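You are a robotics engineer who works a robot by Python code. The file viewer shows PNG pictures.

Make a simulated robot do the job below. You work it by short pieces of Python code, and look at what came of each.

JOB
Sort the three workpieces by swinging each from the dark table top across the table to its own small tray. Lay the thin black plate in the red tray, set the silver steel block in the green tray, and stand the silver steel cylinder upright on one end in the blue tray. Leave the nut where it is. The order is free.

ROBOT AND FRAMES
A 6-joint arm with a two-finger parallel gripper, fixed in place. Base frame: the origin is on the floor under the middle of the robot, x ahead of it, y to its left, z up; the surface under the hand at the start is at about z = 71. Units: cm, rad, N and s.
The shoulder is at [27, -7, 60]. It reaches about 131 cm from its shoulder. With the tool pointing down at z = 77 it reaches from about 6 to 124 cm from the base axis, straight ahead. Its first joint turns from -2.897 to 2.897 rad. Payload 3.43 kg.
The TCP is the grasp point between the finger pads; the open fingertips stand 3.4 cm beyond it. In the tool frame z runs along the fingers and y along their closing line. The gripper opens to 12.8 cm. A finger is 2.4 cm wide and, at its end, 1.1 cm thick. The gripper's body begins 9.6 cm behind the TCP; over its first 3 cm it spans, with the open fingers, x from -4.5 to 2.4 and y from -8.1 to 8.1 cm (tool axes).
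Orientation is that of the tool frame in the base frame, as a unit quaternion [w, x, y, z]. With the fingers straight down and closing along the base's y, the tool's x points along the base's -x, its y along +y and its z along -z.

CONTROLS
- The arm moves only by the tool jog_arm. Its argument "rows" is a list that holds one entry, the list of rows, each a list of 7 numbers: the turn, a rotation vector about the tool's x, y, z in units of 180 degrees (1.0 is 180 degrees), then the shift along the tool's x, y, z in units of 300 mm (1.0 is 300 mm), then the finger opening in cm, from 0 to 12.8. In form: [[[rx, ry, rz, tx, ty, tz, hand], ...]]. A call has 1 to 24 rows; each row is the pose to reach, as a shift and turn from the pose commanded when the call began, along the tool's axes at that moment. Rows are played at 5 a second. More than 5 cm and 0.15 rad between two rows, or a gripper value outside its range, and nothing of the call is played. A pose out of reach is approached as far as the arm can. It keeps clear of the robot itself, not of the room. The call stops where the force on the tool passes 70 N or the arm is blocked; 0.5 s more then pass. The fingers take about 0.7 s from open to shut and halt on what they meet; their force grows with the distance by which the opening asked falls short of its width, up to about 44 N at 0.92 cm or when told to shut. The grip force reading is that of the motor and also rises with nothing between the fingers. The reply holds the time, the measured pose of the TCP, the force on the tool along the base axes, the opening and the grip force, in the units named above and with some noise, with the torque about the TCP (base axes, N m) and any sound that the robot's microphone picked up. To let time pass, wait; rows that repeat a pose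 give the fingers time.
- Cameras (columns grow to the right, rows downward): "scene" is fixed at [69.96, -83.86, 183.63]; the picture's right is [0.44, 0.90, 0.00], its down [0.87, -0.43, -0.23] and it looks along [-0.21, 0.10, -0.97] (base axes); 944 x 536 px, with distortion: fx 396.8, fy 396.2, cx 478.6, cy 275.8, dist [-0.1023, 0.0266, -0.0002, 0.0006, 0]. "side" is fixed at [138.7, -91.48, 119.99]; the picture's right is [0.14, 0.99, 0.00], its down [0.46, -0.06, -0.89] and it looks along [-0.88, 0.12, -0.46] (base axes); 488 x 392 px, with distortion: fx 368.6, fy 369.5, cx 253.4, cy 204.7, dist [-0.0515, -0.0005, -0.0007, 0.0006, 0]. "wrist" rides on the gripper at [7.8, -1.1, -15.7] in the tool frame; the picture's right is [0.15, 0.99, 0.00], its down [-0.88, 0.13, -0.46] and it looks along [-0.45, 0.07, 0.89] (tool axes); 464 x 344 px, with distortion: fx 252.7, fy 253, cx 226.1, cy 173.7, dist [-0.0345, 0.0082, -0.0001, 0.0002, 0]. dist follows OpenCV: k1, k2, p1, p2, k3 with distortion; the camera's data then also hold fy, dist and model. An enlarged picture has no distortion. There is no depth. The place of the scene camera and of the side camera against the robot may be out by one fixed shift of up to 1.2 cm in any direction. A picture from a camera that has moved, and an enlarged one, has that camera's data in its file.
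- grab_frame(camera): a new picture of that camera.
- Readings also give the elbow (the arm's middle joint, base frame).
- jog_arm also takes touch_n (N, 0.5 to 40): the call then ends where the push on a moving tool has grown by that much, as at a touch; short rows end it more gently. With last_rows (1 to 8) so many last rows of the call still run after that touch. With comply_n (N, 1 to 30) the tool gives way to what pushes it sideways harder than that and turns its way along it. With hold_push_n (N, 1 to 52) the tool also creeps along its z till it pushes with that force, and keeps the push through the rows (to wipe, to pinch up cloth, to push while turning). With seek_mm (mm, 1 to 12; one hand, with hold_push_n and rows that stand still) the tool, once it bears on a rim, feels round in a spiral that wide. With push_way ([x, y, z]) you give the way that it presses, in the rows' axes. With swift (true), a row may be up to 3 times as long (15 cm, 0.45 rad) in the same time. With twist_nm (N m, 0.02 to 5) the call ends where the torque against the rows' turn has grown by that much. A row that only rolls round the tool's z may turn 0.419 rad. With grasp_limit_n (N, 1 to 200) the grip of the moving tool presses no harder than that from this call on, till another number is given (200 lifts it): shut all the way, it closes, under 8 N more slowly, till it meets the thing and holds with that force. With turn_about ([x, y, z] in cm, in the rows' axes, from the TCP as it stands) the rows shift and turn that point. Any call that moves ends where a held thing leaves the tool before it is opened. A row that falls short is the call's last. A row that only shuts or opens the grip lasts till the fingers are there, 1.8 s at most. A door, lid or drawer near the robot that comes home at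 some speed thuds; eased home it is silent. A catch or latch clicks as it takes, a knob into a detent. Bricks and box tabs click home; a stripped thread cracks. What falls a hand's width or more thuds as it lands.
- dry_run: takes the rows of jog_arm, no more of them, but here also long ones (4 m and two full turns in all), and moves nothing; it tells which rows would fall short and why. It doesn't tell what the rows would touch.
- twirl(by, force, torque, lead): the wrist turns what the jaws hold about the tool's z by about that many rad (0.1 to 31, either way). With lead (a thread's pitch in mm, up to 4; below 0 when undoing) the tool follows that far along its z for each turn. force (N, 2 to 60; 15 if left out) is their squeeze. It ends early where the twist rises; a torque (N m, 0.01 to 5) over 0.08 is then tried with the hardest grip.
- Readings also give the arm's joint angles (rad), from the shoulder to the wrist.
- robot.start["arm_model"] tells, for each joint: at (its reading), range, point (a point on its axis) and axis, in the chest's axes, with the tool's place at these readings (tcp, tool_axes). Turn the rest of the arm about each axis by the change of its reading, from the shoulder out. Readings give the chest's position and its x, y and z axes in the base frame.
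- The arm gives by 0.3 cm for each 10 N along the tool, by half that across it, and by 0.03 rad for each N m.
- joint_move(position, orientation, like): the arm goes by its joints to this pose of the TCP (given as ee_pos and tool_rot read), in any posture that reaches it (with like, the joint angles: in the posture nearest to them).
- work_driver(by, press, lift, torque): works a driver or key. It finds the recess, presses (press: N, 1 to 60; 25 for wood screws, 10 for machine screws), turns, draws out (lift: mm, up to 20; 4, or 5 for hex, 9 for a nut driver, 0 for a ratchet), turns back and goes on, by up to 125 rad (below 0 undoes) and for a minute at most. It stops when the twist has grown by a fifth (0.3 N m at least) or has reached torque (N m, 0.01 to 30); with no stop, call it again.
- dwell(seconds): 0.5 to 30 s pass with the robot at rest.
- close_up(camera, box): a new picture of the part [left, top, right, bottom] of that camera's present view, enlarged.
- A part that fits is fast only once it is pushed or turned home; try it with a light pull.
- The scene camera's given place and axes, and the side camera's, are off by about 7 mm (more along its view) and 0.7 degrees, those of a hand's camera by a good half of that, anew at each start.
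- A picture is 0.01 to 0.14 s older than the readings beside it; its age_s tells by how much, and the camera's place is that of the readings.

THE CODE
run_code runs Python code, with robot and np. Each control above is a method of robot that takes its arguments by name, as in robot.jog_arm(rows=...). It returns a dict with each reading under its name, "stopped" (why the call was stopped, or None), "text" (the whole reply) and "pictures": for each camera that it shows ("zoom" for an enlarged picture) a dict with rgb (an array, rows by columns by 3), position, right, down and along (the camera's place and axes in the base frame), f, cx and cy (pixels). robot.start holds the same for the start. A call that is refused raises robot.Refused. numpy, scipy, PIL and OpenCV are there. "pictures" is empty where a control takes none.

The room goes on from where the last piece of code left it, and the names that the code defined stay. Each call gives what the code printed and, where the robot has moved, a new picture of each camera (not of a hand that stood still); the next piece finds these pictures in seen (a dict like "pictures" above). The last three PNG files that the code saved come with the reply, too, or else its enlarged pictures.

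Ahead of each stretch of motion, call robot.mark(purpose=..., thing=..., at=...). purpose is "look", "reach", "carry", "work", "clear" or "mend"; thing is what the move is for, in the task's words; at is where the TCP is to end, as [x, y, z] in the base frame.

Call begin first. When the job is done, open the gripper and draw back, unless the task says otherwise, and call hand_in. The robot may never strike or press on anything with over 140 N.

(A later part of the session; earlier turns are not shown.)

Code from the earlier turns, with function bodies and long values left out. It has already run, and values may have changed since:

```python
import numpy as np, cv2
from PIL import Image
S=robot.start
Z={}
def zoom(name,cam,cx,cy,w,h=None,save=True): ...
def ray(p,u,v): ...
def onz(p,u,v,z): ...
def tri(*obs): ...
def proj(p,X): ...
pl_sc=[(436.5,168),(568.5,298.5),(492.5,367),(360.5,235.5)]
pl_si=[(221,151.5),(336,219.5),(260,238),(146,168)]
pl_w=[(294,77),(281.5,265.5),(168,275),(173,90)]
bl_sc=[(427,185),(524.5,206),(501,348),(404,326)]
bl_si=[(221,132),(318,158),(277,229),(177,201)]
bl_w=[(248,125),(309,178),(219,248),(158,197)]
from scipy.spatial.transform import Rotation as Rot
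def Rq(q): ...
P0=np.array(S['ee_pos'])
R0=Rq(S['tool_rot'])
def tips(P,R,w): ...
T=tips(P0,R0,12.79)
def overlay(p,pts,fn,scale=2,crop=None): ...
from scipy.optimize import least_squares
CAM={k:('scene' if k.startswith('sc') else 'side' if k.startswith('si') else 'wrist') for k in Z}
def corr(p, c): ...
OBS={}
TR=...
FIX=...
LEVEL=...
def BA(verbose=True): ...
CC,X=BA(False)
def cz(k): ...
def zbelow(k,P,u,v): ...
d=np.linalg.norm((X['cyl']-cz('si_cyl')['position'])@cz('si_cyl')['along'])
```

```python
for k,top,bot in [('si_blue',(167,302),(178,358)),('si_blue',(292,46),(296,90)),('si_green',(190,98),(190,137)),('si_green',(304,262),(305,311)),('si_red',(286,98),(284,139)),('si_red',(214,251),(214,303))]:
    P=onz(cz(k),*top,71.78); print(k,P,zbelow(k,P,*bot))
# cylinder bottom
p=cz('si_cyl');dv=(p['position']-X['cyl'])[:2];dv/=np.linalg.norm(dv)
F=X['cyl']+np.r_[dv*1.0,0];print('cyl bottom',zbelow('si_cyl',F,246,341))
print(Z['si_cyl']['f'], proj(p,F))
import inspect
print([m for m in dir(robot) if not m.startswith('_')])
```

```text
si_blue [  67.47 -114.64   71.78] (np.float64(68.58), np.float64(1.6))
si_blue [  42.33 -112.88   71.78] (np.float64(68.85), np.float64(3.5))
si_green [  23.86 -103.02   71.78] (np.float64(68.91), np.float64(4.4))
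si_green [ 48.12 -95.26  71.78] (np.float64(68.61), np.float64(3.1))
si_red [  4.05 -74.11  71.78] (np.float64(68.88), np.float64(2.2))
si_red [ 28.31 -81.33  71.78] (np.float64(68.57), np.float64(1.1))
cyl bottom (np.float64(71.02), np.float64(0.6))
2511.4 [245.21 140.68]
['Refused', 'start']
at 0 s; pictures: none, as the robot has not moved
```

```python
from math import comb
SH=np.array([27.05,-7.05])
RD=np.diag([-1.,1.,-1.])
def Rtool(psi,th=0):
    # psi: heading of the hand (deg); th: lean of the fingers along that heading (deg)
    return Rot.from_euler('z',psi,degrees=True).as_matrix()@Rot.from_euler('y',-th,degrees=True).as_matrix()@RD
CMD={'P':P0.copy(),'R':R0.copy(),'h':12.8}
def torows(poses):
    rows=[]
    for P,R,h in poses:
        rv=Rot.from_matrix(CMD['R'].T@R).as_rotvec()/np.pi
        t=CMD['R'].T@(np.array(P)-CMD['P'])/30
        rows.append([float(a) for a in (*rv,*t,h)])
    return [rows]
def pol(P): d=np.array(P[:2])-SH; return np.array([np.hypot(*d),np.arctan2(d[1],d[0]),P[2]])
def unpol(q): return np.array([SH[0]+q[0]*np.cos(q[1]),SH[1]+q[0]*np.sin(q[1]),q[2]])
def sstep(x,a,b): x=np.clip((x-a)/(b-a),0,1); return x*x*(3-2*x)
def path(ctrl,R1,h1,n=None,polar=False,rot=(0.05,0.85),hand=(0.05,0.6),vmax=4.4,ramp=3.5,Rs=None,hs=None):
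    C=np.array([pol(c) if polar else c for c in ctrl],float);m=len(C)-1
    u=np.linspace(0,1,801)
    B=sum(comb(m,i)*(u**i*(1-u)**(m-i))[:,None]*C[i] for i in range(m+1))
    if polar: B=np.array([unpol(b) for b in B])
    s=np.r_[0,np.cumsum(np.linalg.norm(np.diff(B,axis=0),axis=1))];L=s[-1]
    Rs=CMD['R'] if Rs is None else Rs; hs=CMD['h'] if hs is None else hs
    rv=Rot.from_matrix(Rs.T@R1).as_rotvec()
    for N in ([n] if n else range(3,25)):
        t=np.linspace(0,N,2001);rp=min(ramp,N/2)
        v=np.sin(np.pi/2*np.clip(np.minimum(t,N-t)/rp,0,1))**1.3
        f=np.r_[0,np.cumsum((v[1:]+v[:-1])/2)];f/=f[-1]
        fr=np.interp(np.arange(1,N+1),t,f)
        out=[(np.array([np.interp(x*L,s,B[:,k]) for k in range(3)]),Rs@Rot.from_rotvec(rv*sstep(x,*rot)).as_matrix(),float(hs+(h1-hs)*sstep(x,*hand))) for x in fr]
        dP=np.diff(np.r_[0,fr])*L; dR=np.diff(np.r_[0,sstep(fr,*rot)])*np.linalg.norm(rv)
        if dP.max()<=vmax and dR.max()<=0.135: break
    print('rows',N,'len',round(L,1),'step',round(dP.max(),2),'rot',round(dR.max(),3))
    return out
def show(poses):
    for P,R,h in poses: print(np.round(P,2),'psi',round(np.degrees(np.arctan2(-R[0,1],R[1,1])),1),'lean',round(np.degrees(np.arccos(min(1,-R[2,2]))),1),round(h,2))
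LOG=[]
def go(poses,**kw):
    r=robot.jog_arm(rows=torows(poses),**kw);LOG.append(r)
    print(r['text'])
    if r['stopped'] is None: CMD.update(P=np.array(poses[-1][0],float),R=poses[-1][1],h=poses[-1][2])
    else: CMD.update(P=np.array(r['ee_pos']),R=Rq(r['tool_rot']),h=poses[-1][2])
    print('meas-cmd',np.array(r['ee_pos'])-CMD['P'],np.degrees(Rot.from_matrix(Rq(r['tool_rot'])@CMD['R'].T).as_rotvec()))
    return r
print(Rtool(0,30)[:,2])
for nm,P,ps,th in [('plate',[49,-38.65,74.5],15.3,0),('red',[16.1,-77.7,72.3],-50,0),('block',[68.7,-56,74.9],-38.6,0),('green',[35.7,-99.1,72.6],-38,0),('green hi',[35.7,-99.1,82],-38,0),
   ('cyl',[96.4,-85.6,76.2],-48.5,35),('cyl hi',[96.4,-85.6,84],-48.5,35),('blue',[54.5,-112.6,73.9],-75.4,35),('blue hi',[54.5,-112.6,82],-75.4,35)]:
    try: print(nm,robot.dry_run(rows=torows([(P,Rtool(ps,th),6)]))['text'])
    except robot.Refused as e: print(nm,'refused',e)
A=np.array([49.02,-38.65,77.3])
pp=path([P0,P0+[2,9,-4],A+[0,0,10],A],Rtool(15.3),5.6,vmax=4.0);show(pp)
```

```text
[ 0.5   0.   -0.87]
plate every row is in reach
red every row is in reach
block every row is in reach
green every row is in reach
green hi every row is in reach
cyl every row is in reach
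cyl hi every row is in reach
blue every row is in reach
blue hi every row is in reach
rows 11 len 30.0 step 3.71 rot 0.06
[ 44.72 -55.46  99.14] psi -0.0 lean 0.2 12.8
[ 45.12 -53.71  98.27] psi 0.1 lean 0.2 12.72
[ 45.76 -51.01  96.69] psi 1.3 lean 0.1 11.61
[ 46.49 -48.07  94.58] psi 3.9 lean 0.1 9.4
[ 47.19 -45.37  92.15] psi 7.3 lean 0.1 7.1
[ 47.82 -42.98  89.39] psi 10.8 lean 0.0 5.7
[ 48.36 -40.99  86.31] psi 13.6 lean 0.0 5.6
[ 48.76 -39.55  82.95] psi 15.2 lean 0.0 5.6
[ 48.97 -38.83  79.84] psi 15.3 lean 0.0 5.6
[ 49.02 -38.66  77.86] psi 15.3 lean 0.0 5.6
[ 49.02 -38.65  77.3 ] psi 15.3 lean 0.0 5.6
at 0 s; pictures: scene, wrist, side
```

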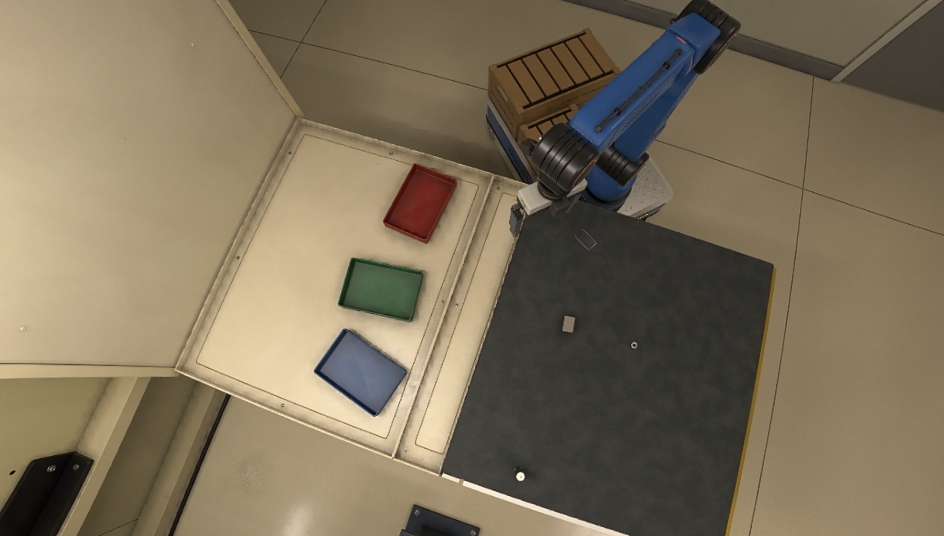

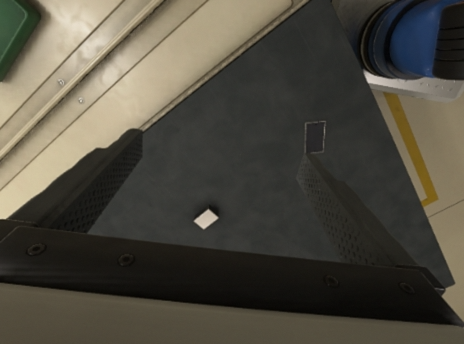

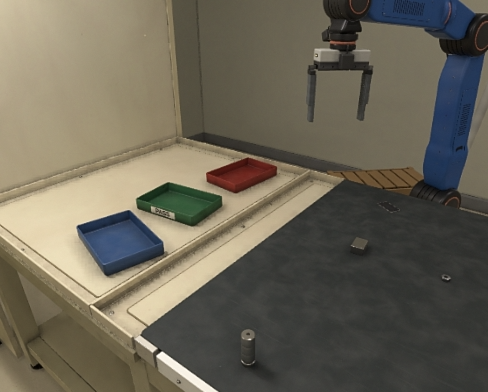

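```python
A=np.array([49.02,-38.65,76.2])
CMD['R']=Rtool(0)
robot.mark(purpose='reach',thing='thin black plate',at=[49.02,-38.65,74.5])
pp=path([P0,P0+[2,9,-4],A+[0,0,10],A],Rtool(15.3),5.4,vmax=4.0)
r=go(pp)
zoom('w_p2','wrist',232,160,170,128);CAM['w_p2']='wrist'
zoom('si_p2','side',389,200,70,56);CAM['si_p2']='side'
```

```text
rows 11 len 30.8 step 3.81 rot 0.06
time: 3.5
ee_pos: [49.17, -38.63, 76.44]
tool_rot: [0.0, -0.134, 0.991, 0.001]
force: [0.5, -1.1, -0.6]
wrist_torque: [0.0, -0.01, -0.02]
gripper_width: 5.43
finger_force: 0.0
joint angles: [0.958, -0.22, 0.0, 2.197, 0.002, 1.166, -1.229]
elbow: [22.32, -0.45, 116.7]
joints allow a turn about the tool's z of: [4.189, -1.745]
chest position: [27.1, -0.1, 59.89]
chest axes: [[1.0, 0.0, -0.0012], [0.0, 1.0, 0.001], [0.0012, -0.001, 1.0]]
meas-cmd [0.15 0.02 0.24] [0.11 0.02 0.1 ]
w_p2 2.70 times; it has an f, cx and cy of its own 683.2 215.8 211.3 (348, 464, 3)
si_p2 6.82 times; it has an f, cx and cy of its own 2513.9 -688.4 227.8 (392, 488, 3)
at 4 s; pictures: scene, wrist, side, 040_zoom.png, 041_zoom.png
```

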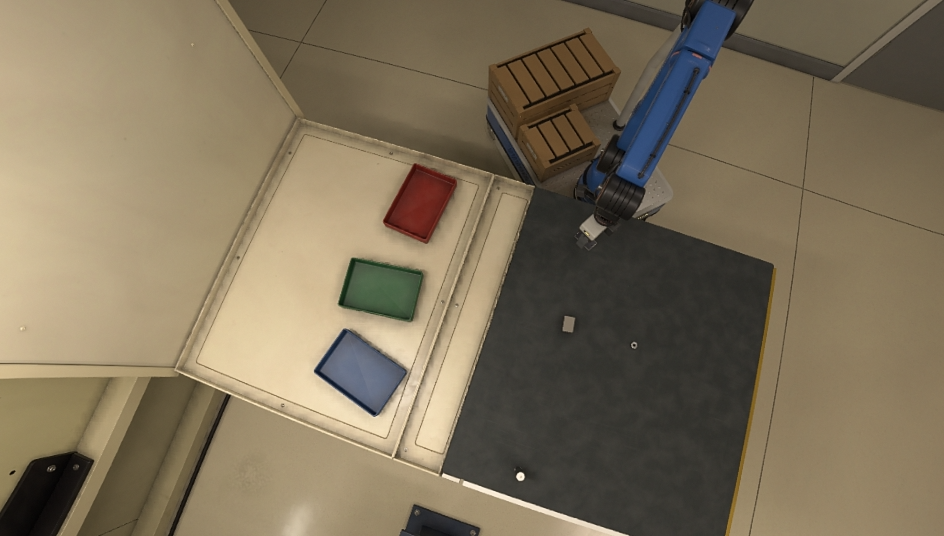

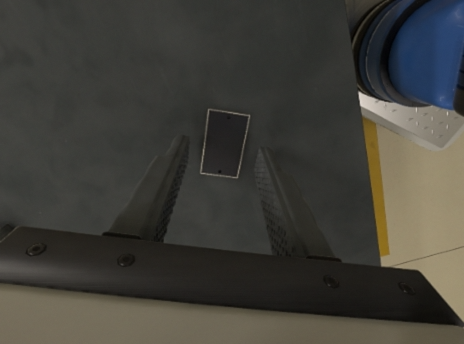

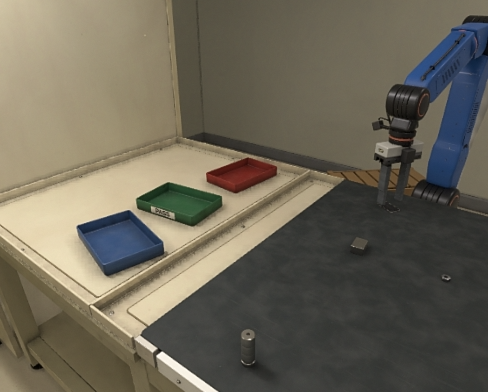

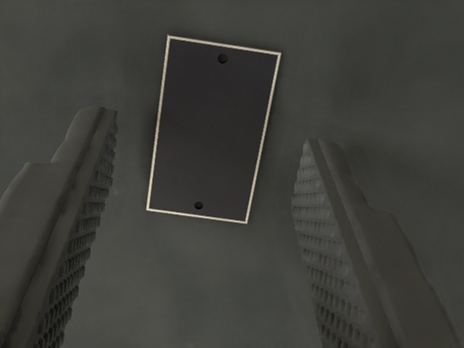

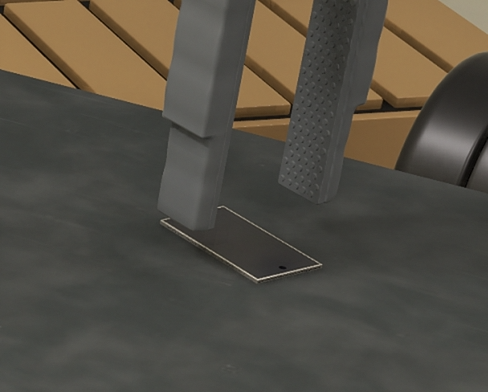

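```python
for i,c in enumerate([(281,53),(247,223),(146.5,210),(167.5,35.5)]):
    print(onz(cz('w_p2'),*c,71.22),X[f'pl{i}'])
    OBS[f'pl{i}'].append(('w_p2',*c,1.5))
T2=tips(np.array(r['ee_pos']),Rq(r['tool_rot']),5.43)
print({k:proj(cz('si_p2'),v).round(1).tolist() for k,v in T2.items()})
print({k:proj(cz('w_p2'),v).round(1).tolist() for k,v in T2.items()})
FIX+=[('si_p2',T2[(1,'in+')],278,183,2),('si_p2',T2[(1,'in-')],316,204,2),('si_p2',T2[(-1,'in-')],214,228,2),('si_p2',T2[(-1,'out+')],157,211,3)]
CC,X=BA()
P=np.array([X[f'pl{i}'] for i in range(4)]);print(P.mean(0),[round(np.degrees(np.arctan2(*(P[(i+1)%4]-P[i])[[1,0]])),1) for i in range(4)])
```

```text
[ 45.6  -37.5   71.22] [ 45.7  -37.76  71.22]
[ 51.26 -35.95  71.22] [ 51.43 -36.2   71.23]
[ 52.2  -39.26  71.22] [ 52.33 -39.53  71.22]
[ 46.51 -40.83  71.22] [ 46.61 -41.13  71.22]
{(-1, 'in+'): [178.9, 205.2], (-1, 'in-'): [218.5, 228.9], (-1, 'out-'): [197.4, 233.8], (-1, 'out+'): [158.1, 209.9], (1, 'in+'): [279.4, 182.6], (1, 'in-'): [320.1, 205.5], (1, 'out-'): [340.2, 200.8], (1, 'out+'): [299.3, 178.1]}
{(-1, 'in+'): [110.5, 110.6], (-1, 'in-'): [103.9, 186.0], (-1, 'out-'): [67.2, 181.0], (-1, 'out+'): [71.9, 105.0], (1, 'in+'): [296.8, 137.7], (1, 'in-'): [280.7, 210.4], (1, 'out-'): [315.7, 215.2], (1, 'out+'): [333.6, 143.1]}
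rms 0.4209456045434718 max 2.259531873346421
scene [-0.37 -0.16  0.86] [ 0.35 -0.11 -0.09] [0.23 0.28 0.22] [0.16 0.12 0.14]
side [ 0.1  -0.8   0.74] [ 0.25  0.31 -0.15] [0.25 0.26 0.24] [0.14 0.14 0.1 ]
wrist [ 0.04 -0.22  0.21] [ 0.28  0.65 -0.18] [0.05 0.05 0.07] [0.1  0.08 0.13]
pl0 [ 45.59 -37.53  71.12] [0.04 0.04 0.06]
bl0 [ 66.12 -55.66  72.84] [0.08 0.07 0.08]
pl1 [ 51.32 -35.94  71.12] [0.05 0.04 0.06]
bl1 [ 67.94 -53.35  72.84] [0.08 0.07 0.08]
pl2 [ 52.24 -39.29  71.11] [0.05 0.04 0.06]
bl2 [ 71.34 -56.05  72.84] [0.08 0.08 0.08]
pl3 [ 46.51 -40.9   71.12] [0.04 0.04 0.06]
bl3 [ 69.5  -58.34  72.83] [0.09 0.07 0.08]
cyl [ 97.15 -86.13  77.24] [0.18 0.13 0.14]
nut [ 82.3  -41.76  71.74] [0.09 0.11 0.11]
s1 [ 46.6  -84.73  68.15] [0.12 0.1  0.12]
s2 [ 49.32 -81.42  68.16] [0.12 0.08 0.11]
red0 [  3.39 -74.08  71.51] [0.34 0.25 0.18]
red1 [ 14.38 -64.6   71.5 ] [0.31 0.23 0.18]
red2 [ 28.88 -81.49  71.52] [0.28 0.21 0.18]
red3 [ 16.93 -90.67  71.51] [0.32 0.23 0.18]
green0 [  23.2  -103.27   71.51] [0.31 0.24 0.18]
green1 [ 36.61 -86.09  71.51] [0.27 0.2  0.17]
green2 [ 48.31 -95.01  71.53] [0.26 0.19 0.17]
green3 [  34.72 -112.26   71.51] [0.3  0.23 0.18]
blue0 [  41.93 -113.01   71.5 ] [0.29 0.23 0.18]
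blue1 [  60.6  -101.97   71.51] [0.26 0.19 0.17]
blue2 [  67.84 -114.67   71.52] [0.27 0.2  0.17]
blue3 [  49.26 -125.62   71.51] [0.3  0.24 0.18]
s3 [  79.56 -111.36   68.15] [0.21 0.15 0.12]
[ 48.92 -38.41  71.12] [np.float64(15.4), np.float64(-74.7), np.float64(-164.3), np.float64(105.3)]
at 4 s; pictures: none, as the robot has not moved
```

```python
CMD['P']=np.array(r['ee_pos'])
Rp=CMD['R']
p0=CMD['P'].copy();g=np.array([48.92,-38.41])
zs=[76.1,75.6,75.15,74.85,74.65,74.52,74.42,74.32,74.22,74.12,74.02,73.92]
pp=[(np.r_[p0[:2]+(g-p0[:2])*min(1,(i+1)/3),z],Rp,5.4) for i,z in enumerate(zs)]
robot.mark(purpose='reach',thing='thin black plate',at=[48.92,-38.41,74.35])
r=go(pp,touch_n=3)
zoom('si_p3','side',389,203,60,48);CAM['si_p3']='side'
```

```text
time: 6.2
ee_pos: [48.55, -38.52, 74.37]
tool_rot: [0.0, -0.134, 0.991, 0.001]
force: [-0.6, 0.1, -0.2]
wrist_torque: [-0.01, 0.04, 0.03]
gripper_width: 5.43
finger_force: 0.1
joint angles: [0.97, -0.216, 0.0, 2.236, 0.002, 1.121, -1.239]
elbow: [22.63, -0.49, 117.05]
joints allow a turn about the tool's z of: [4.189, -1.745]
chest position: [27.1, -0.11, 59.89]
chest axes: [[1.0, 0.0, -0.0012], [0.0, 1.0, 0.0011], [0.0012, -0.0011, 1.0]]
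stopped in row 11: the force on the tool changed by as much as was asked; the commanded pose now lies on the row's line, as far along as the tool got
meas-cmd [0. 0. 0.] [0. 0. 0.]
si_p3 7.97 times; it has an f, cx and cy of its own 2935.9 -844.5 209.1 (392, 488, 3)
at 6 s; pictures: scene, wrist, side, 044_zoom.png
```

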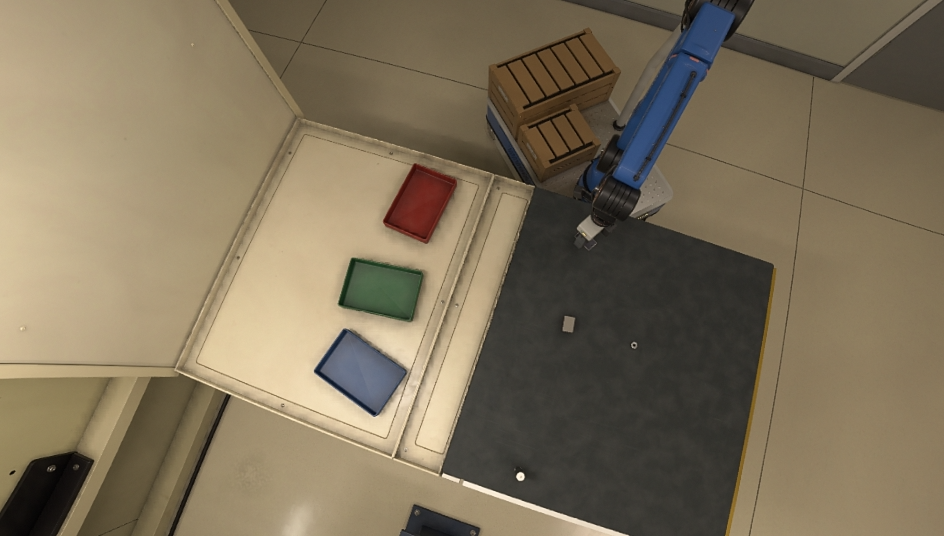

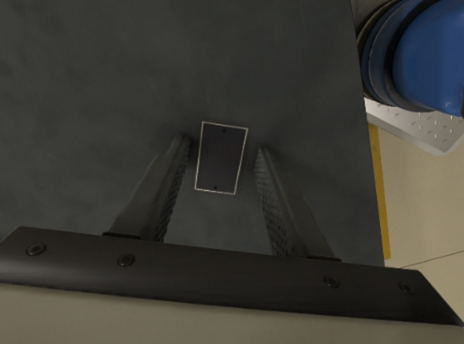

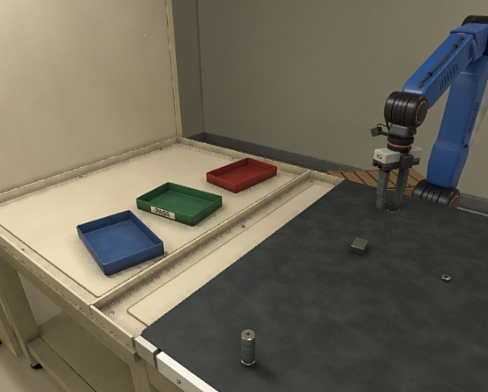

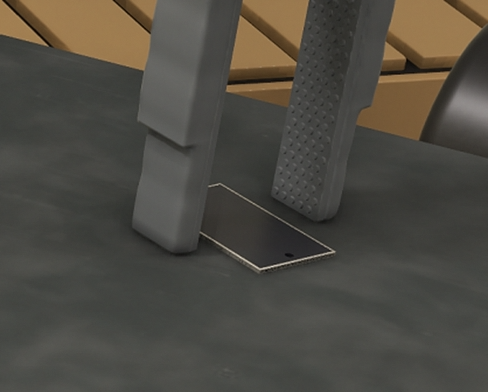

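```python
CMD['R']=Rp
p=CMD['P']+[0,0,-0.03]
r=go([(p,Rp,0.0)],grasp_limit_n=20)
zoom('w_p4','wrist',225,160,130,98);CAM['w_p4']='wrist'
zoom('si_p4','side',389,203,60,48);CAM['si_p4']='side'
```

```text
time: 8.0
ee_pos: [48.55, -38.52, 74.36]
tool_rot: [0.0, -0.135, 0.991, 0.0]
force: [0.8, -0.6, 4.8]
wrist_torque: [-0.04, -0.04, -0.03]
gripper_width: 3.42
finger_force: 17.5
joint angles: [0.969, -0.216, 0.0, 2.238, 0.0, 1.121, -1.239]
elbow: [22.63, -0.49, 117.05]
joints allow a turn about the tool's z of: [4.189, -1.745]
chest position: [27.1, -0.11, 59.89]
chest axes: [[1.0, 0.0, -0.0011], [0.0, 1.0, 0.0011], [0.0011, -0.0011, 1.0]]
meas-cmd [0.   0.   0.02] [0.   0.   0.21]
w_p4 3.54 times; it has an f, cx and cy of its own 894.5 235.8 222.7 (348, 464, 3)
si_p4 7.97 times; it has an f, cx and cy of its own 2935.9 -844.5 209.1 (392, 488, 3)
at 8 s; pictures: scene, wrist, side, 047_zoom.png, 048_zoom.png
```

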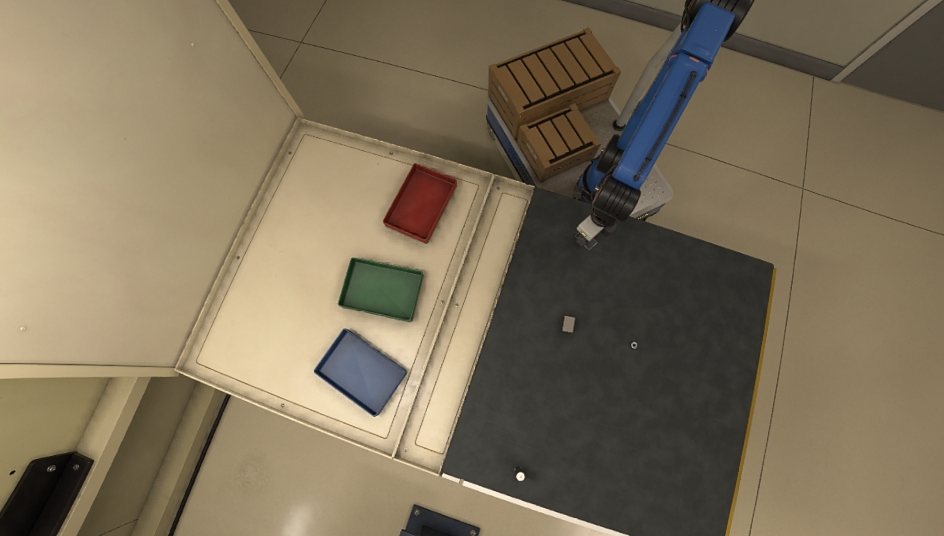

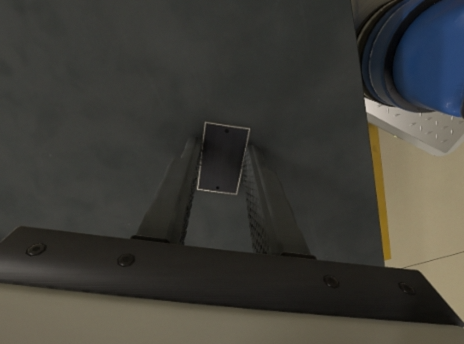

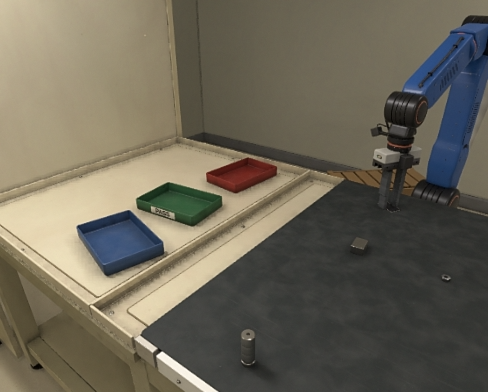

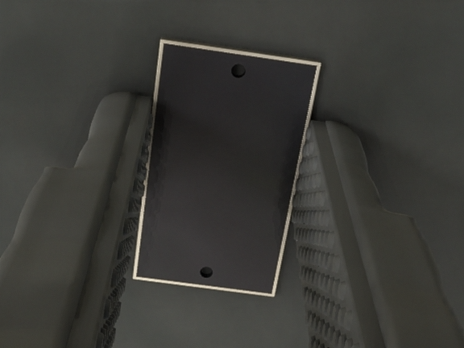

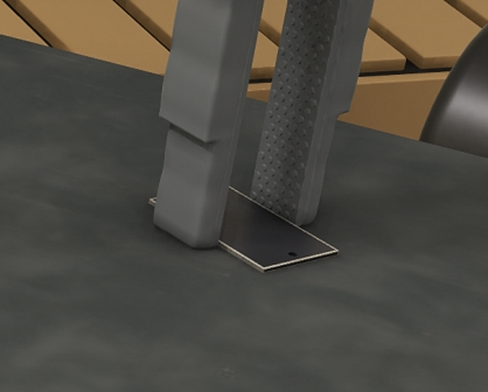

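```python
cen={n:np.mean([X[f'{n}{i}'] for i in range(4)],0) for n in ['red','green','blue','bl']};print(cen)
ps=-50.5
E=np.r_[cen['red'][:2]-0.35*np.array([np.cos(np.radians(ps)),np.sin(np.radians(ps))]),73.5]
p0=CMD['P'].copy()
pp=path([p0,p0+[0,0,9],p0+[0,0,13],E+[0,0,14],E+[0,0,11],E],Rtool(ps),0.0,polar=True,rot=(0.08,0.88),vmax=4.2,ramp=4.5);show(pp)
print(robot.dry_run(rows=torows(pp))['text'])
robot.mark(purpose='carry',thing='thin black plate',at=[float(E[0]),float(E[1]),72.0])
r=go(pp)
zoom('w_p5','wrist',225,160,130,98);CAM['w_p5']='wrist'
zoom('si_p5','side',241,170,84,66);CAM['si_p5']='side'
```

```text
{'red': array([ 15.9 , -77.71,  71.51]), 'green': array([ 35.71, -99.16,  71.51]), 'blue': array([  54.91, -113.82,   71.51]), 'bl': array([ 68.73, -55.85,  72.84])}
rows 20 len 65.7 step 4.04 rot 0.132
[ 48.55 -38.52  74.78] psi 15.3 lean 0.0 0.0
[ 48.54 -38.57  76.42] psi 15.3 lean 0.0 0.0
[ 48.46 -39.21  79.17] psi 15.3 lean 0.0 0.0
[ 48.04 -41.66  81.85] psi 14.5 lean 0.0 0.0
[ 47.14 -45.22  83.46] psi 11.8 lean 0.0 0.0
[ 45.82 -48.92  84.39] psi 7.3 lean 0.0 0.0
[ 44.14 -52.55  84.96] psi 1.5 lean 0.0 0.0
[ 42.13 -56.04  85.3 ] psi -5.2 lean 0.0 0.0
[ 39.82 -59.35  85.46] psi -12.5 lean 0.0 0.0
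[ 37.25 -62.46  85.48] psi -20.1 lean 0.0 0.0
[ 34.45 -65.37  85.35] psi -27.5 lean 0.0 0.0
[ 31.44 -68.05  85.09] psi -34.5 lean 0.0 0.0
[ 28.26 -70.51  84.64] psi -40.6 lean 0.0 0.0
[ 24.95 -72.71  83.97] psi -45.6 lean 0.0 0.0
[ 21.57 -74.66  82.92] psi -49.0 lean 0.0 0.0
[ 18.34 -76.27  81.17] psi -50.5 lean 0.0 0.0
[ 16.22 -77.21  78.36] psi -50.5 lean 0.0 0.0
[ 15.71 -77.42  75.58] psi -50.5 lean 0.0 0.0
[ 15.67 -77.44  73.94] psi -50.5 lean 0.0 0.0
[ 15.67 -77.44  73.5 ] psi -50.5 lean 0.0 0.0
every row is in reach
time: 11.5
ee_pos: [26.02, -72.2, 84.28]
tool_rot: [-0.002, 0.376, 0.927, 0.002]
force: [-0.2, 0.5, 0.9]
wrist_torque: [0.02, 0.01, 0.03]
gripper_width: 2.14
finger_force: 0.0
joint angles: [1.587, 0.211, 0.0, 1.56, 0.0, 1.372, -0.815]
elbow: [26.44, -23.52, 114.97]
joints allow a turn about the tool's z of: [3.84, -2.094]
chest position: [27.15, -0.17, 59.9]
chest axes: [[1.0, -0.0008, -0.0011], [0.0008, 1.0, 0.0024], [0.0011, -0.0024, 1.0]]
heard: thud
stopped in row 16: the held thing left the tool; the commanded pose is now the measured one
meas-cmd [0. 0. 0.] [0. 0. 0.]
w_p5 3.54 times; it has an f, cx and cy of its own 894.5 235.8 222.7 (348, 464, 3)
si_p5 5.79 times; it has an f, cx and cy of its own 2136.0 316.2 396.7 (392, 488, 3)
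at 12 s; pictures: scene, wrist, side, 052_zoom.png, 053_zoom.png
```

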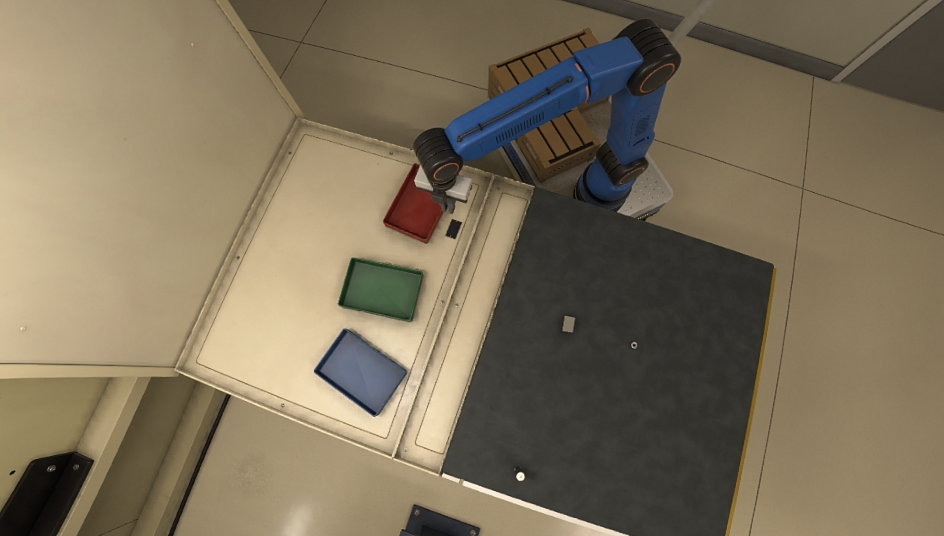

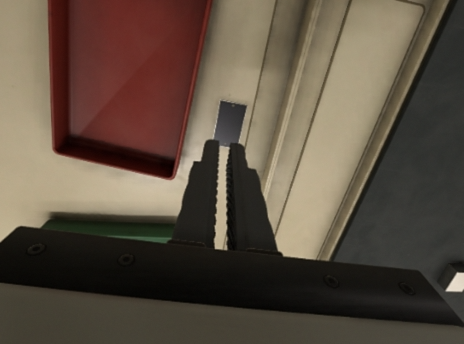

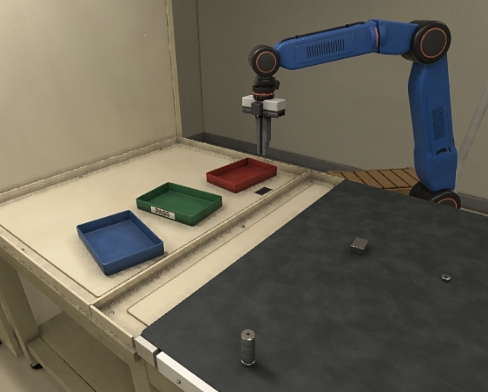

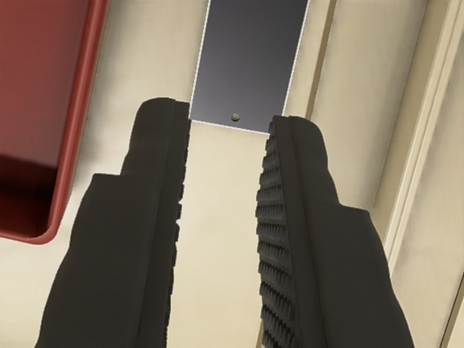

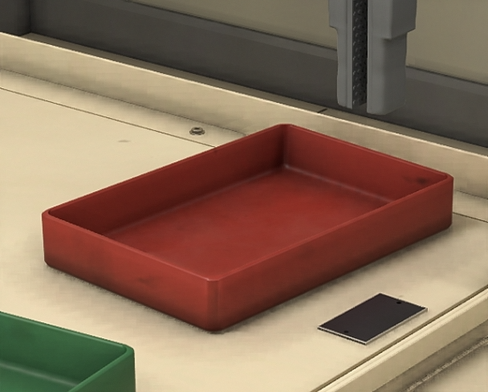

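```python
zoom('sc_p6','scene',453,229,100,56);CAM['sc_p6']='scene'
zoom('w_p6','wrist',228,128,76,66);CAM['w_p6']='wrist'
zoom('si_p6','side',263,172,70,60);CAM['si_p6']='side'
```

```text
sc_p6 9.37 times; it has an f, cx and cy of its own 3719.9 714.1 709.7 (536, 944, 3)
w_p6 5.25 times; it has an f, cx and cy of its own 1326.7 221.8 414.4 (348, 464, 3)
si_p6 6.53 times; it has an f, cx and cy of its own 2408.3 181.0 409.4 (392, 488, 3)
at 12 s; pictures: 055_zoom.png, 056_zoom.png, 057_zoom.png
```

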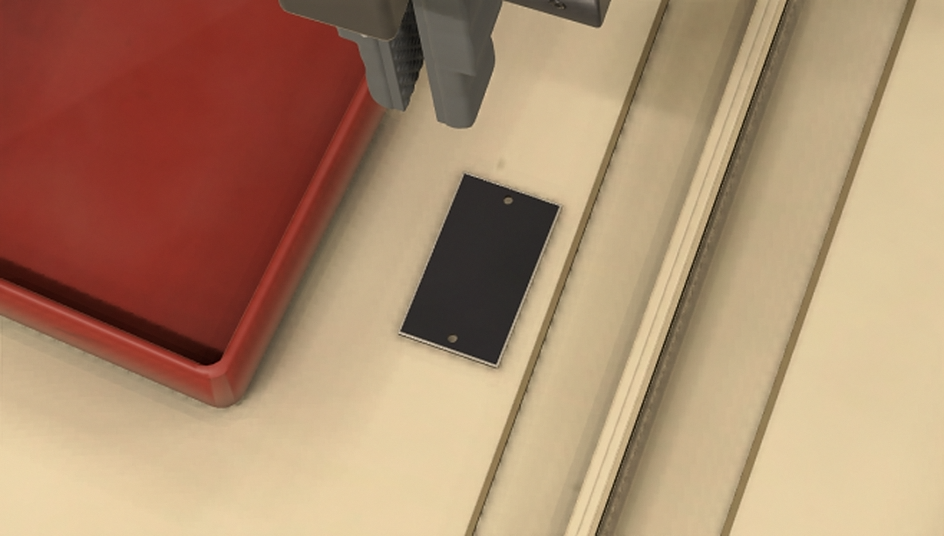

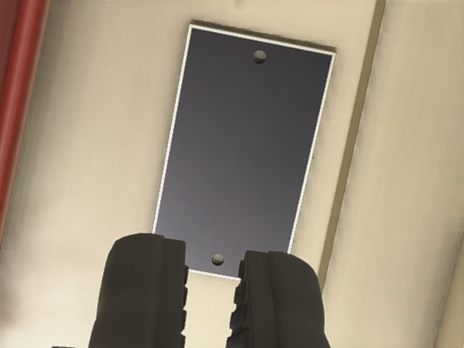

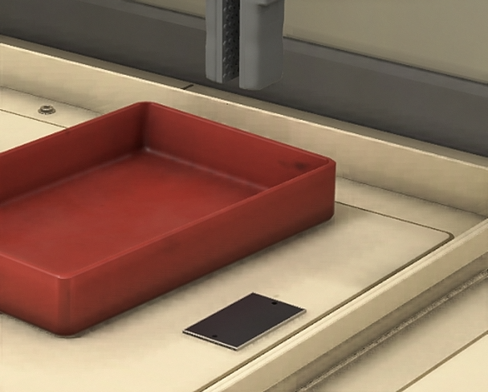

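```python
q_sc=[(464,173),(560.5,206),(497.5,365.5),(398.5,333)]
q_si=[(253,292),(306.5,310),(236,348),(183,331)]
q_w=[(190,24),(335,53),None,None]
for i in range(4):
    OBS[f'q{i}']=[('sc_p6',*q_sc[i],1.5),('si_p6',*q_si[i],1.5)]+([('w_p6',*q_w[i],1.5)] if q_w[i] else [])
OBS['qh0']=[('sc_p6',508,201,1.5),('w_p6',259.5,57,1.5),('si_p6',275,302,2)]
OBS['qh1']=[('sc_p6',452.5,339,1.5),('w_p6',217.5,260,1.5),('si_p6',215,336,2)]
LEVEL.append(([f'q{i}' for i in range(4)]+['qh0','qh1'],0.03))
CC,X=BA()
P=np.array([X[f'q{i}'] for i in range(4)]);qc=P.mean(0)
print(qc,[round(np.degrees(np.arctan2(*(P[(i+1)%4]-P[i])[[1,0]])),1) for i in range(4)],[round(np.linalg.norm(P[i]-P[(i+1)%4]),2) for i in range(4)])
ax=(P[2]+P[3]-P[0]-P[1]);ax[2]=0;ax/=np.linalg.norm(ax);ay=np.cross([0,0,1],ax)
def loc(Pt): return np.array([(Pt-qc)@ax,(Pt-qc)@ay,Pt[2]])
p=cz('sc_p6')
for nm,u,v,z in [('panel edge',560,280,68.3),('panel edge',520,390,68.3),('rail',690,220,70.8),('rail',630,380,70.8),('tray rim',228,372,71.5),('tray rim',370,105,71.5),('tray foot',240,400,68.3)]:
    print(nm,loc(onz(p,u,v,z)))
print(robot.grab_frame(camera='wrist')['text'])
```

```text
rms 0.4175274764802186 max 2.105815678272455
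scene [-0.24  0.02  0.6 ] [ 0.45 -0.2  -0.05] [0.21 0.24 0.14] [0.13 0.11 0.1 ]
side [ 0.02 -0.7   0.57] [ 0.3   0.32 -0.15] [0.18 0.23 0.15] [0.13 0.09 0.1 ]
wrist [ 0.08 -0.21  0.17] [ 0.33  0.6  -0.13] [0.04 0.05 0.06] [0.09 0.07 0.11]
pl0 [ 45.56 -37.5   71.09] [0.04 0.04 0.05]
bl0 [ 66.12 -55.67  72.78] [0.07 0.06 0.07]
pl1 [ 51.31 -35.92  71.09] [0.05 0.04 0.05]
bl1 [ 67.95 -53.37  72.78] [0.07 0.06 0.07]
pl2 [ 52.23 -39.27  71.08] [0.05 0.04 0.05]
bl2 [ 71.35 -56.07  72.78] [0.07 0.07 0.07]
pl3 [ 46.49 -40.88  71.09] [0.04 0.04 0.05]
bl3 [ 69.51 -58.36  72.77] [0.07 0.07 0.07]
cyl [ 97.22 -86.21  77.17] [0.11 0.11 0.13]
nut [ 82.34 -41.76  71.67] [0.08 0.09 0.1 ]
s1 [ 46.53 -84.8   68.07] [0.1  0.07 0.11]
s2 [ 49.27 -81.48  68.09] [0.09 0.06 0.1 ]
red0 [  3.15 -74.11  71.45] [0.31 0.22 0.17]
red1 [ 14.2  -64.6   71.44] [0.29 0.22 0.17]
red2 [ 28.75 -81.55  71.46] [0.27 0.2  0.17]
red3 [ 16.73 -90.75  71.45] [0.29 0.21 0.17]
green0 [  23.03 -103.4    71.45] [0.28 0.2  0.17]
green1 [ 36.51 -86.16  71.45] [0.26 0.19 0.17]
green2 [ 48.25 -95.12  71.47] [0.24 0.18 0.17]
green3 [  34.59 -112.41   71.45] [0.27 0.2  0.17]
blue0 [  41.84 -113.16   71.44] [0.26 0.19 0.17]
blue1 [  60.57 -102.1    71.45] [0.23 0.17 0.17]
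blue2 [  67.83 -114.82   71.45] [0.23 0.18 0.17]
blue3 [  49.19 -125.82   71.44] [0.26 0.2  0.17]
s3 [  79.57 -111.5    68.07] [0.15 0.12 0.11]
q0 [ 24.09 -71.2   68.3 ] [0.05 0.05 0.09]
q1 [ 26.58 -68.83  68.3 ] [0.05 0.04 0.09]
q2 [ 30.65 -73.1   68.3 ] [0.07 0.06 0.09]
q3 [ 28.22 -75.49  68.3 ] [0.07 0.06 0.09]
qh0 [ 25.64 -70.32  68.3 ] [0.05 0.04 0.09]
qh1 [ 29.17 -74.02  68.3 ] [0.06 0.05 0.08]
[ 27.39 -72.16  68.3 ] [np.float64(43.6), np.float64(-46.4), np.float64(-135.4), np.float64(133.9)] [np.float64(3.44), np.float64(5.9), np.float64(3.41), np.float64(5.96)]
panel edge [-0.53  2.59 68.3 ]
panel edge [ 3.46  2.71 68.3 ]
rail [-3.03  6.23 70.8 ]
rail [ 2.7  6.3 70.8]
tray rim [ 7.02 -5.63 71.5 ]
tray rim [-2.96 -4.71 71.5 ]
tray foot [ 6.89 -5.71 68.3 ]
taken
at 12 s; pictures: none, as the robot has not moved
```

```python
def camA(p):
    A=np.array([p['right'],p['down'],p['along']],float).T;U,_,Vt=np.linalg.svd(A);return U@Vt
_rs=[(S['pictures']['wrist'],S)]+[(l['pictures']['wrist'],l) for l in LOG if 'wrist' in l['pictures']]
print(len(_rs))
Tc=np.mean([Rq(l['tool_rot']).T@(p['position']-np.array(l['ee_pos'])) for p,l in _rs],0)
Rc=Rot.from_matrix([Rq(l['tool_rot']).T@camA(p) for p,l in _rs]).mean().as_matrix()
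def tcp_of(p):
    R=camA(p)@Rc.T; return p['position']-R@Tc,R
def now():
    return tcp_of(robot.grab_frame(camera='wrist')['pictures']['wrist'])
for k in ['w_p2','w_p4','w_p5','w_p6']: print(k,tcp_of(Z[k])[0])
Pn,Rn=now();print(Pn,CMD['P'])
Rq2=Rtool(-46.2)
A=np.r_[qc[:2],72.9]
p0=CMD['P'].copy()
pp=path([p0,p0+[0.7,0,-2],A+[0,0,6],A],Rq2,4.7,n=7,rot=(0,0.7),hand=(-0.3,0.35));show(pp)
robot.mark(purpose='mend',thing='thin black plate',at=[float(qc[0]),float(qc[1]),71.55])
r=go(pp)
zoom('w_p7','wrist',225,160,130,98);CAM['w_p7']='wrist'
zoom('si_p7','side',263,185,60,48);CAM['si_p7']='side'
print(tcp_of(Z['w_p7'])[0])
```

```text
1
w_p2 [ 49.06 -38.4   76.38]
w_p4 [ 48.55 -38.27  74.31]
w_p5 [ 26.19 -72.16  84.2 ]
w_p6 [ 26.03 -72.22  84.34]
[ 26.03 -72.22  84.34] [ 26.02 -72.2   84.28]
rows 7 len 11.5 step 2.78 rot 0.015
[ 26.15 -72.2   83.88] psi -44.2 lean 0.3 2.48
[ 26.55 -72.19  82.42] psi -44.5 lean 0.3 3.8
[ 26.98 -72.18  80.03] psi -45.3 lean 0.1 4.7
[ 27.25 -72.16  77.26] psi -46.1 lean 0.0 4.7
[ 27.36 -72.16  74.83] psi -46.2 lean 0.0 4.7
[ 27.39 -72.16  73.32] psi -46.2 lean 0.0 4.7
[ 27.39 -72.16  72.9 ] psi -46.2 lean 0.0 4.7
time: 14.1
ee_pos: [27.59, -72.09, 72.83]
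tool_rot: [0.002, 0.39, 0.921, 0.001]
force: [-0.2, -0.9, 0.7]
wrist_torque: [0.01, -0.02, 0.02]
gripper_width: 4.71
finger_force: 0.0
joint angles: [1.566, 0.251, 0.0, 1.747, 0.005, 1.141, -0.764]
elbow: [26.91, -25.64, 114.15]
joints allow a turn about the tool's z of: [3.665, -2.094]
chest position: [27.16, -0.16, 59.9]
chest axes: [[1.0, 0.0, -0.0011], [0.0, 1.0, 0.0025], [0.0011, -0.0025, 1.0]]
meas-cmd [ 0.2   0.07 -0.07] [ 0.02 -0.26  0.3 ]
w_p7 3.54 times; it has an f, cx and cy of its own 894.5 235.8 222.7 (348, 464, 3)
si_p7 8.13 times; it has an f, cx and cy of its own 2996.1 165.6 355.5 (392, 488, 3)
[ 27.61 -72.13  72.77]
at 14 s; pictures: scene, wrist, side, 061_zoom.png, 062_zoom.png
```

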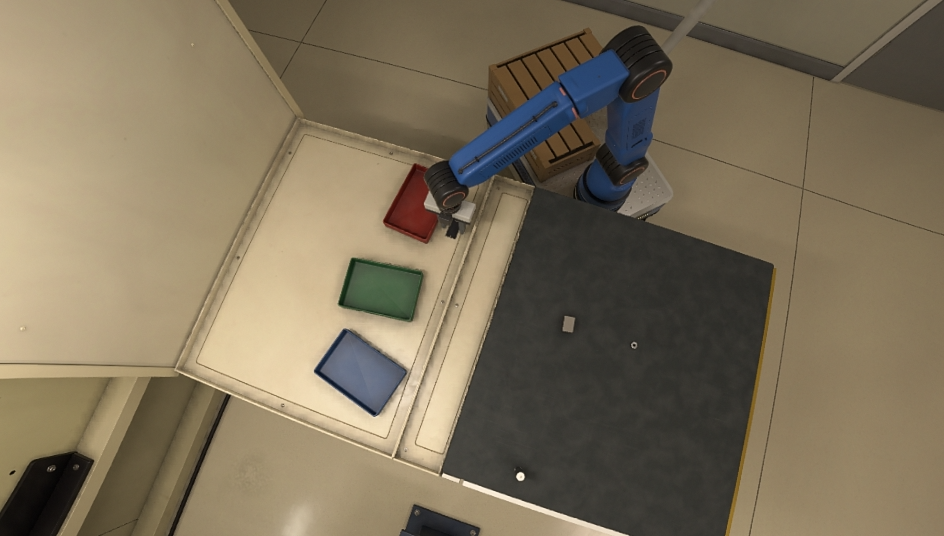

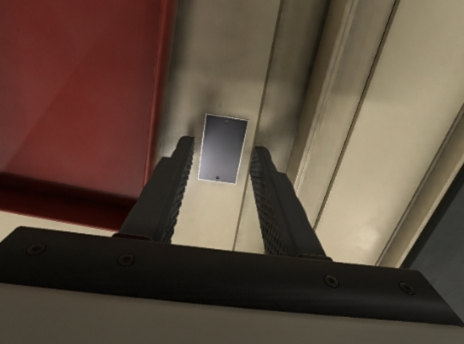

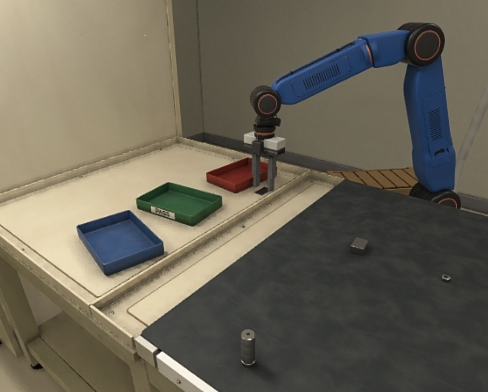

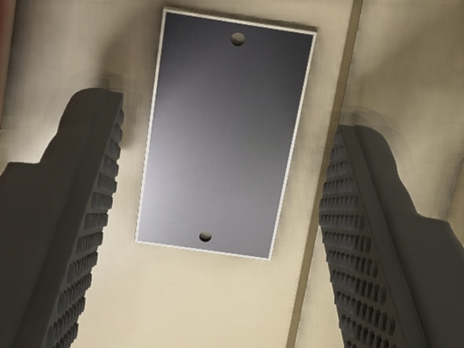

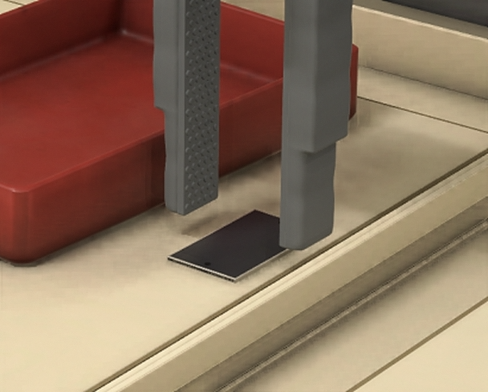

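```python
def intool(k,pts,z):
    Pt,Rt=tcp_of(Z[k]);return np.array([Rt.T@(onz(cz(k),*c,z)-Pt) for c in pts])
c7=[(163.5,9),(316,32),(270.5,260),(135.5,242)]
L=intool('w_p7',c7,68.3);print(L,L.mean(0),[round(np.linalg.norm(L[i]-L[(i+1)%4]),2) for i in range(4)])
print('skew',np.degrees(np.arctan2(*(L[0]+L[1]-L[2]-L[3])[[1,0]])))
print('fingers')
Pt,Rt=tcp_of(Z['w_p7']);T7=tips(Pt,Rt,4.71)
print({k:proj(cz('w_p7'),v).round(1).tolist() for k,v in T7.items()})
print({k:proj(cz('si_p7'),v).round(1).tolist() for k,v in T7.items()})
c4=[(160,39.5),(321.5,62),(274,296),(133,278.5)]
L=intool('w_p4',c4,71.09);print(L,L.mean(0),[round(np.linalg.norm(L[i]-L[(i+1)%4]),2) for i in range(4)])
print('skew',np.degrees(np.arctan2(*(L[0]+L[1]-L[2]-L[3])[[1,0]])))
im=[cv2.resize(Z[k]['rgb'][y0:y0+130,x0:x0+220],None,fx=4,fy=4,interpolation=cv2.INTER_CUBIC) for k,x0,y0 in [('si_p3',125,160),('si_p4',125,160)]]
Image.fromarray(np.clip(np.vstack(im).astype(float)*1.6,0,255).astype(np.uint8)).save('a.png')
```

```text
[[ 2.91 -1.83  4.46]
 [ 2.92  1.64  4.47]
 [-3.06  1.63  4.48]
 [-3.05 -1.83  4.47]] [-0.07 -0.1   4.47] [np.float64(3.47), np.float64(5.98), np.float64(3.47), np.float64(5.96)]
skew 0.05220963092804763
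fingers
{(-1, 'in+'): [127.4, 93.6], (-1, 'in-'): [117.0, 191.3], (-1, 'out-'): [69.6, 184.8], (-1, 'out+'): [77.4, 86.3], (1, 'in+'): [336.6, 124.0], (1, 'in-'): [315.9, 218.5], (1, 'out-'): [361.3, 224.8], (1, 'out+'): [384.4, 131.0]}
{(-1, 'in+'): [219.0, 198.7], (-1, 'in-'): [183.9, 217.3], (-1, 'out-'): [162.8, 210.5], (-1, 'out+'): [198.1, 192.1], (1, 'in+'): [311.0, 227.8], (1, 'in-'): [276.4, 247.1], (1, 'out-'): [298.6, 254.2], (1, 'out+'): [333.1, 234.7]}
[[ 2.56 -1.78  3.22]
 [ 2.6   1.71  3.22]
 [-3.35  1.72  3.21]
 [-3.37 -1.74  3.21]] [-0.39 -0.02  3.22] [np.float64(3.49), np.float64(5.95), np.float64(3.46), np.float64(5.93)]
skew -0.20577223505347333
at 14 s; pictures: a.png
```

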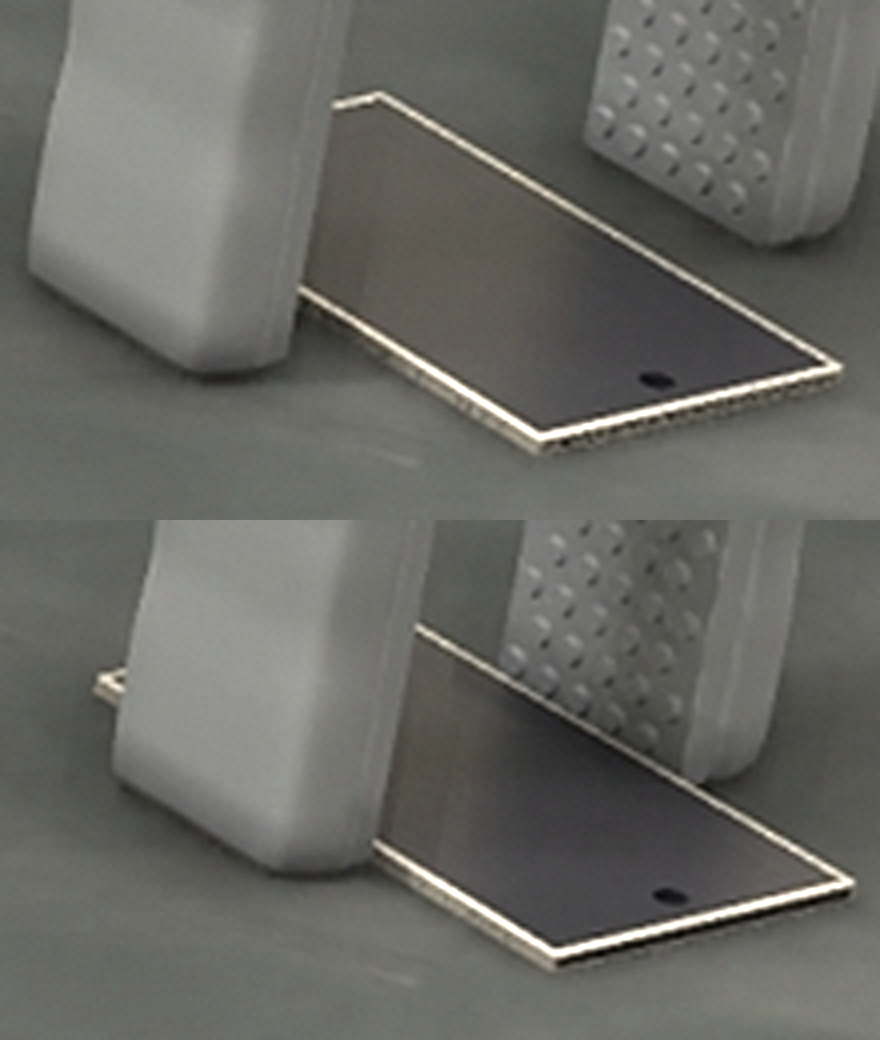

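```python
p0=CMD['P'].copy();dxy=Rq2@np.array([-0.05,-0.08,0])
dz=[0.3,0.65,0.9,1.05,1.15,1.23,1.31,1.39,1.47,1.55,1.63,1.71]
pp=[(p0+dxy*min(1,(i+1)/2)-[0,0,d],Rq2,4.7) for i,d in enumerate(dz)]
r=go(pp,touch_n=4)
zoom('w_p8','wrist',225,160,130,98);CAM['w_p8']='wrist'
zoom('si_p8','side',263,185,60,48);CAM['si_p8']='side'
print(tcp_of(Z['w_p8'])[0])
```

```text
time: 16.3
ee_pos: [27.61, -72.12, 71.79]
tool_rot: [0.002, 0.39, 0.921, 0.001]
force: [-1.1, 0.4, -0.4]
wrist_torque: [-0.01, -0.03, 0.02]
gripper_width: 4.71
finger_force: 0.1
joint angles: [1.566, 0.258, 0.0, 1.761, 0.005, 1.119, -0.764]
elbow: [27.33, -25.9, 114.23]
joints allow a turn about the tool's z of: [3.665, -2.094]
chest position: [27.16, -0.16, 59.9]
chest axes: [[1.0, 0.0, -0.0011], [0.0, 1.0, 0.0025], [0.0011, -0.0025, 1.0]]
stopped in row 8: the force on the tool changed by as much as was asked; the commanded pose now lies on the row's line, as far along as the tool got
meas-cmd [0. 0. 0.] [0. 0. 0.]
w_p8 3.54 times; it has an f, cx and cy of its own 894.5 235.8 222.7 (348, 464, 3)
si_p8 8.13 times; it has an f, cx and cy of its own 2996.1 165.6 355.5 (392, 488, 3)
[ 27.47 -72.02  71.57]
at 16 s; pictures: scene, wrist, side, 065_zoom.png, 066_zoom.png
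```

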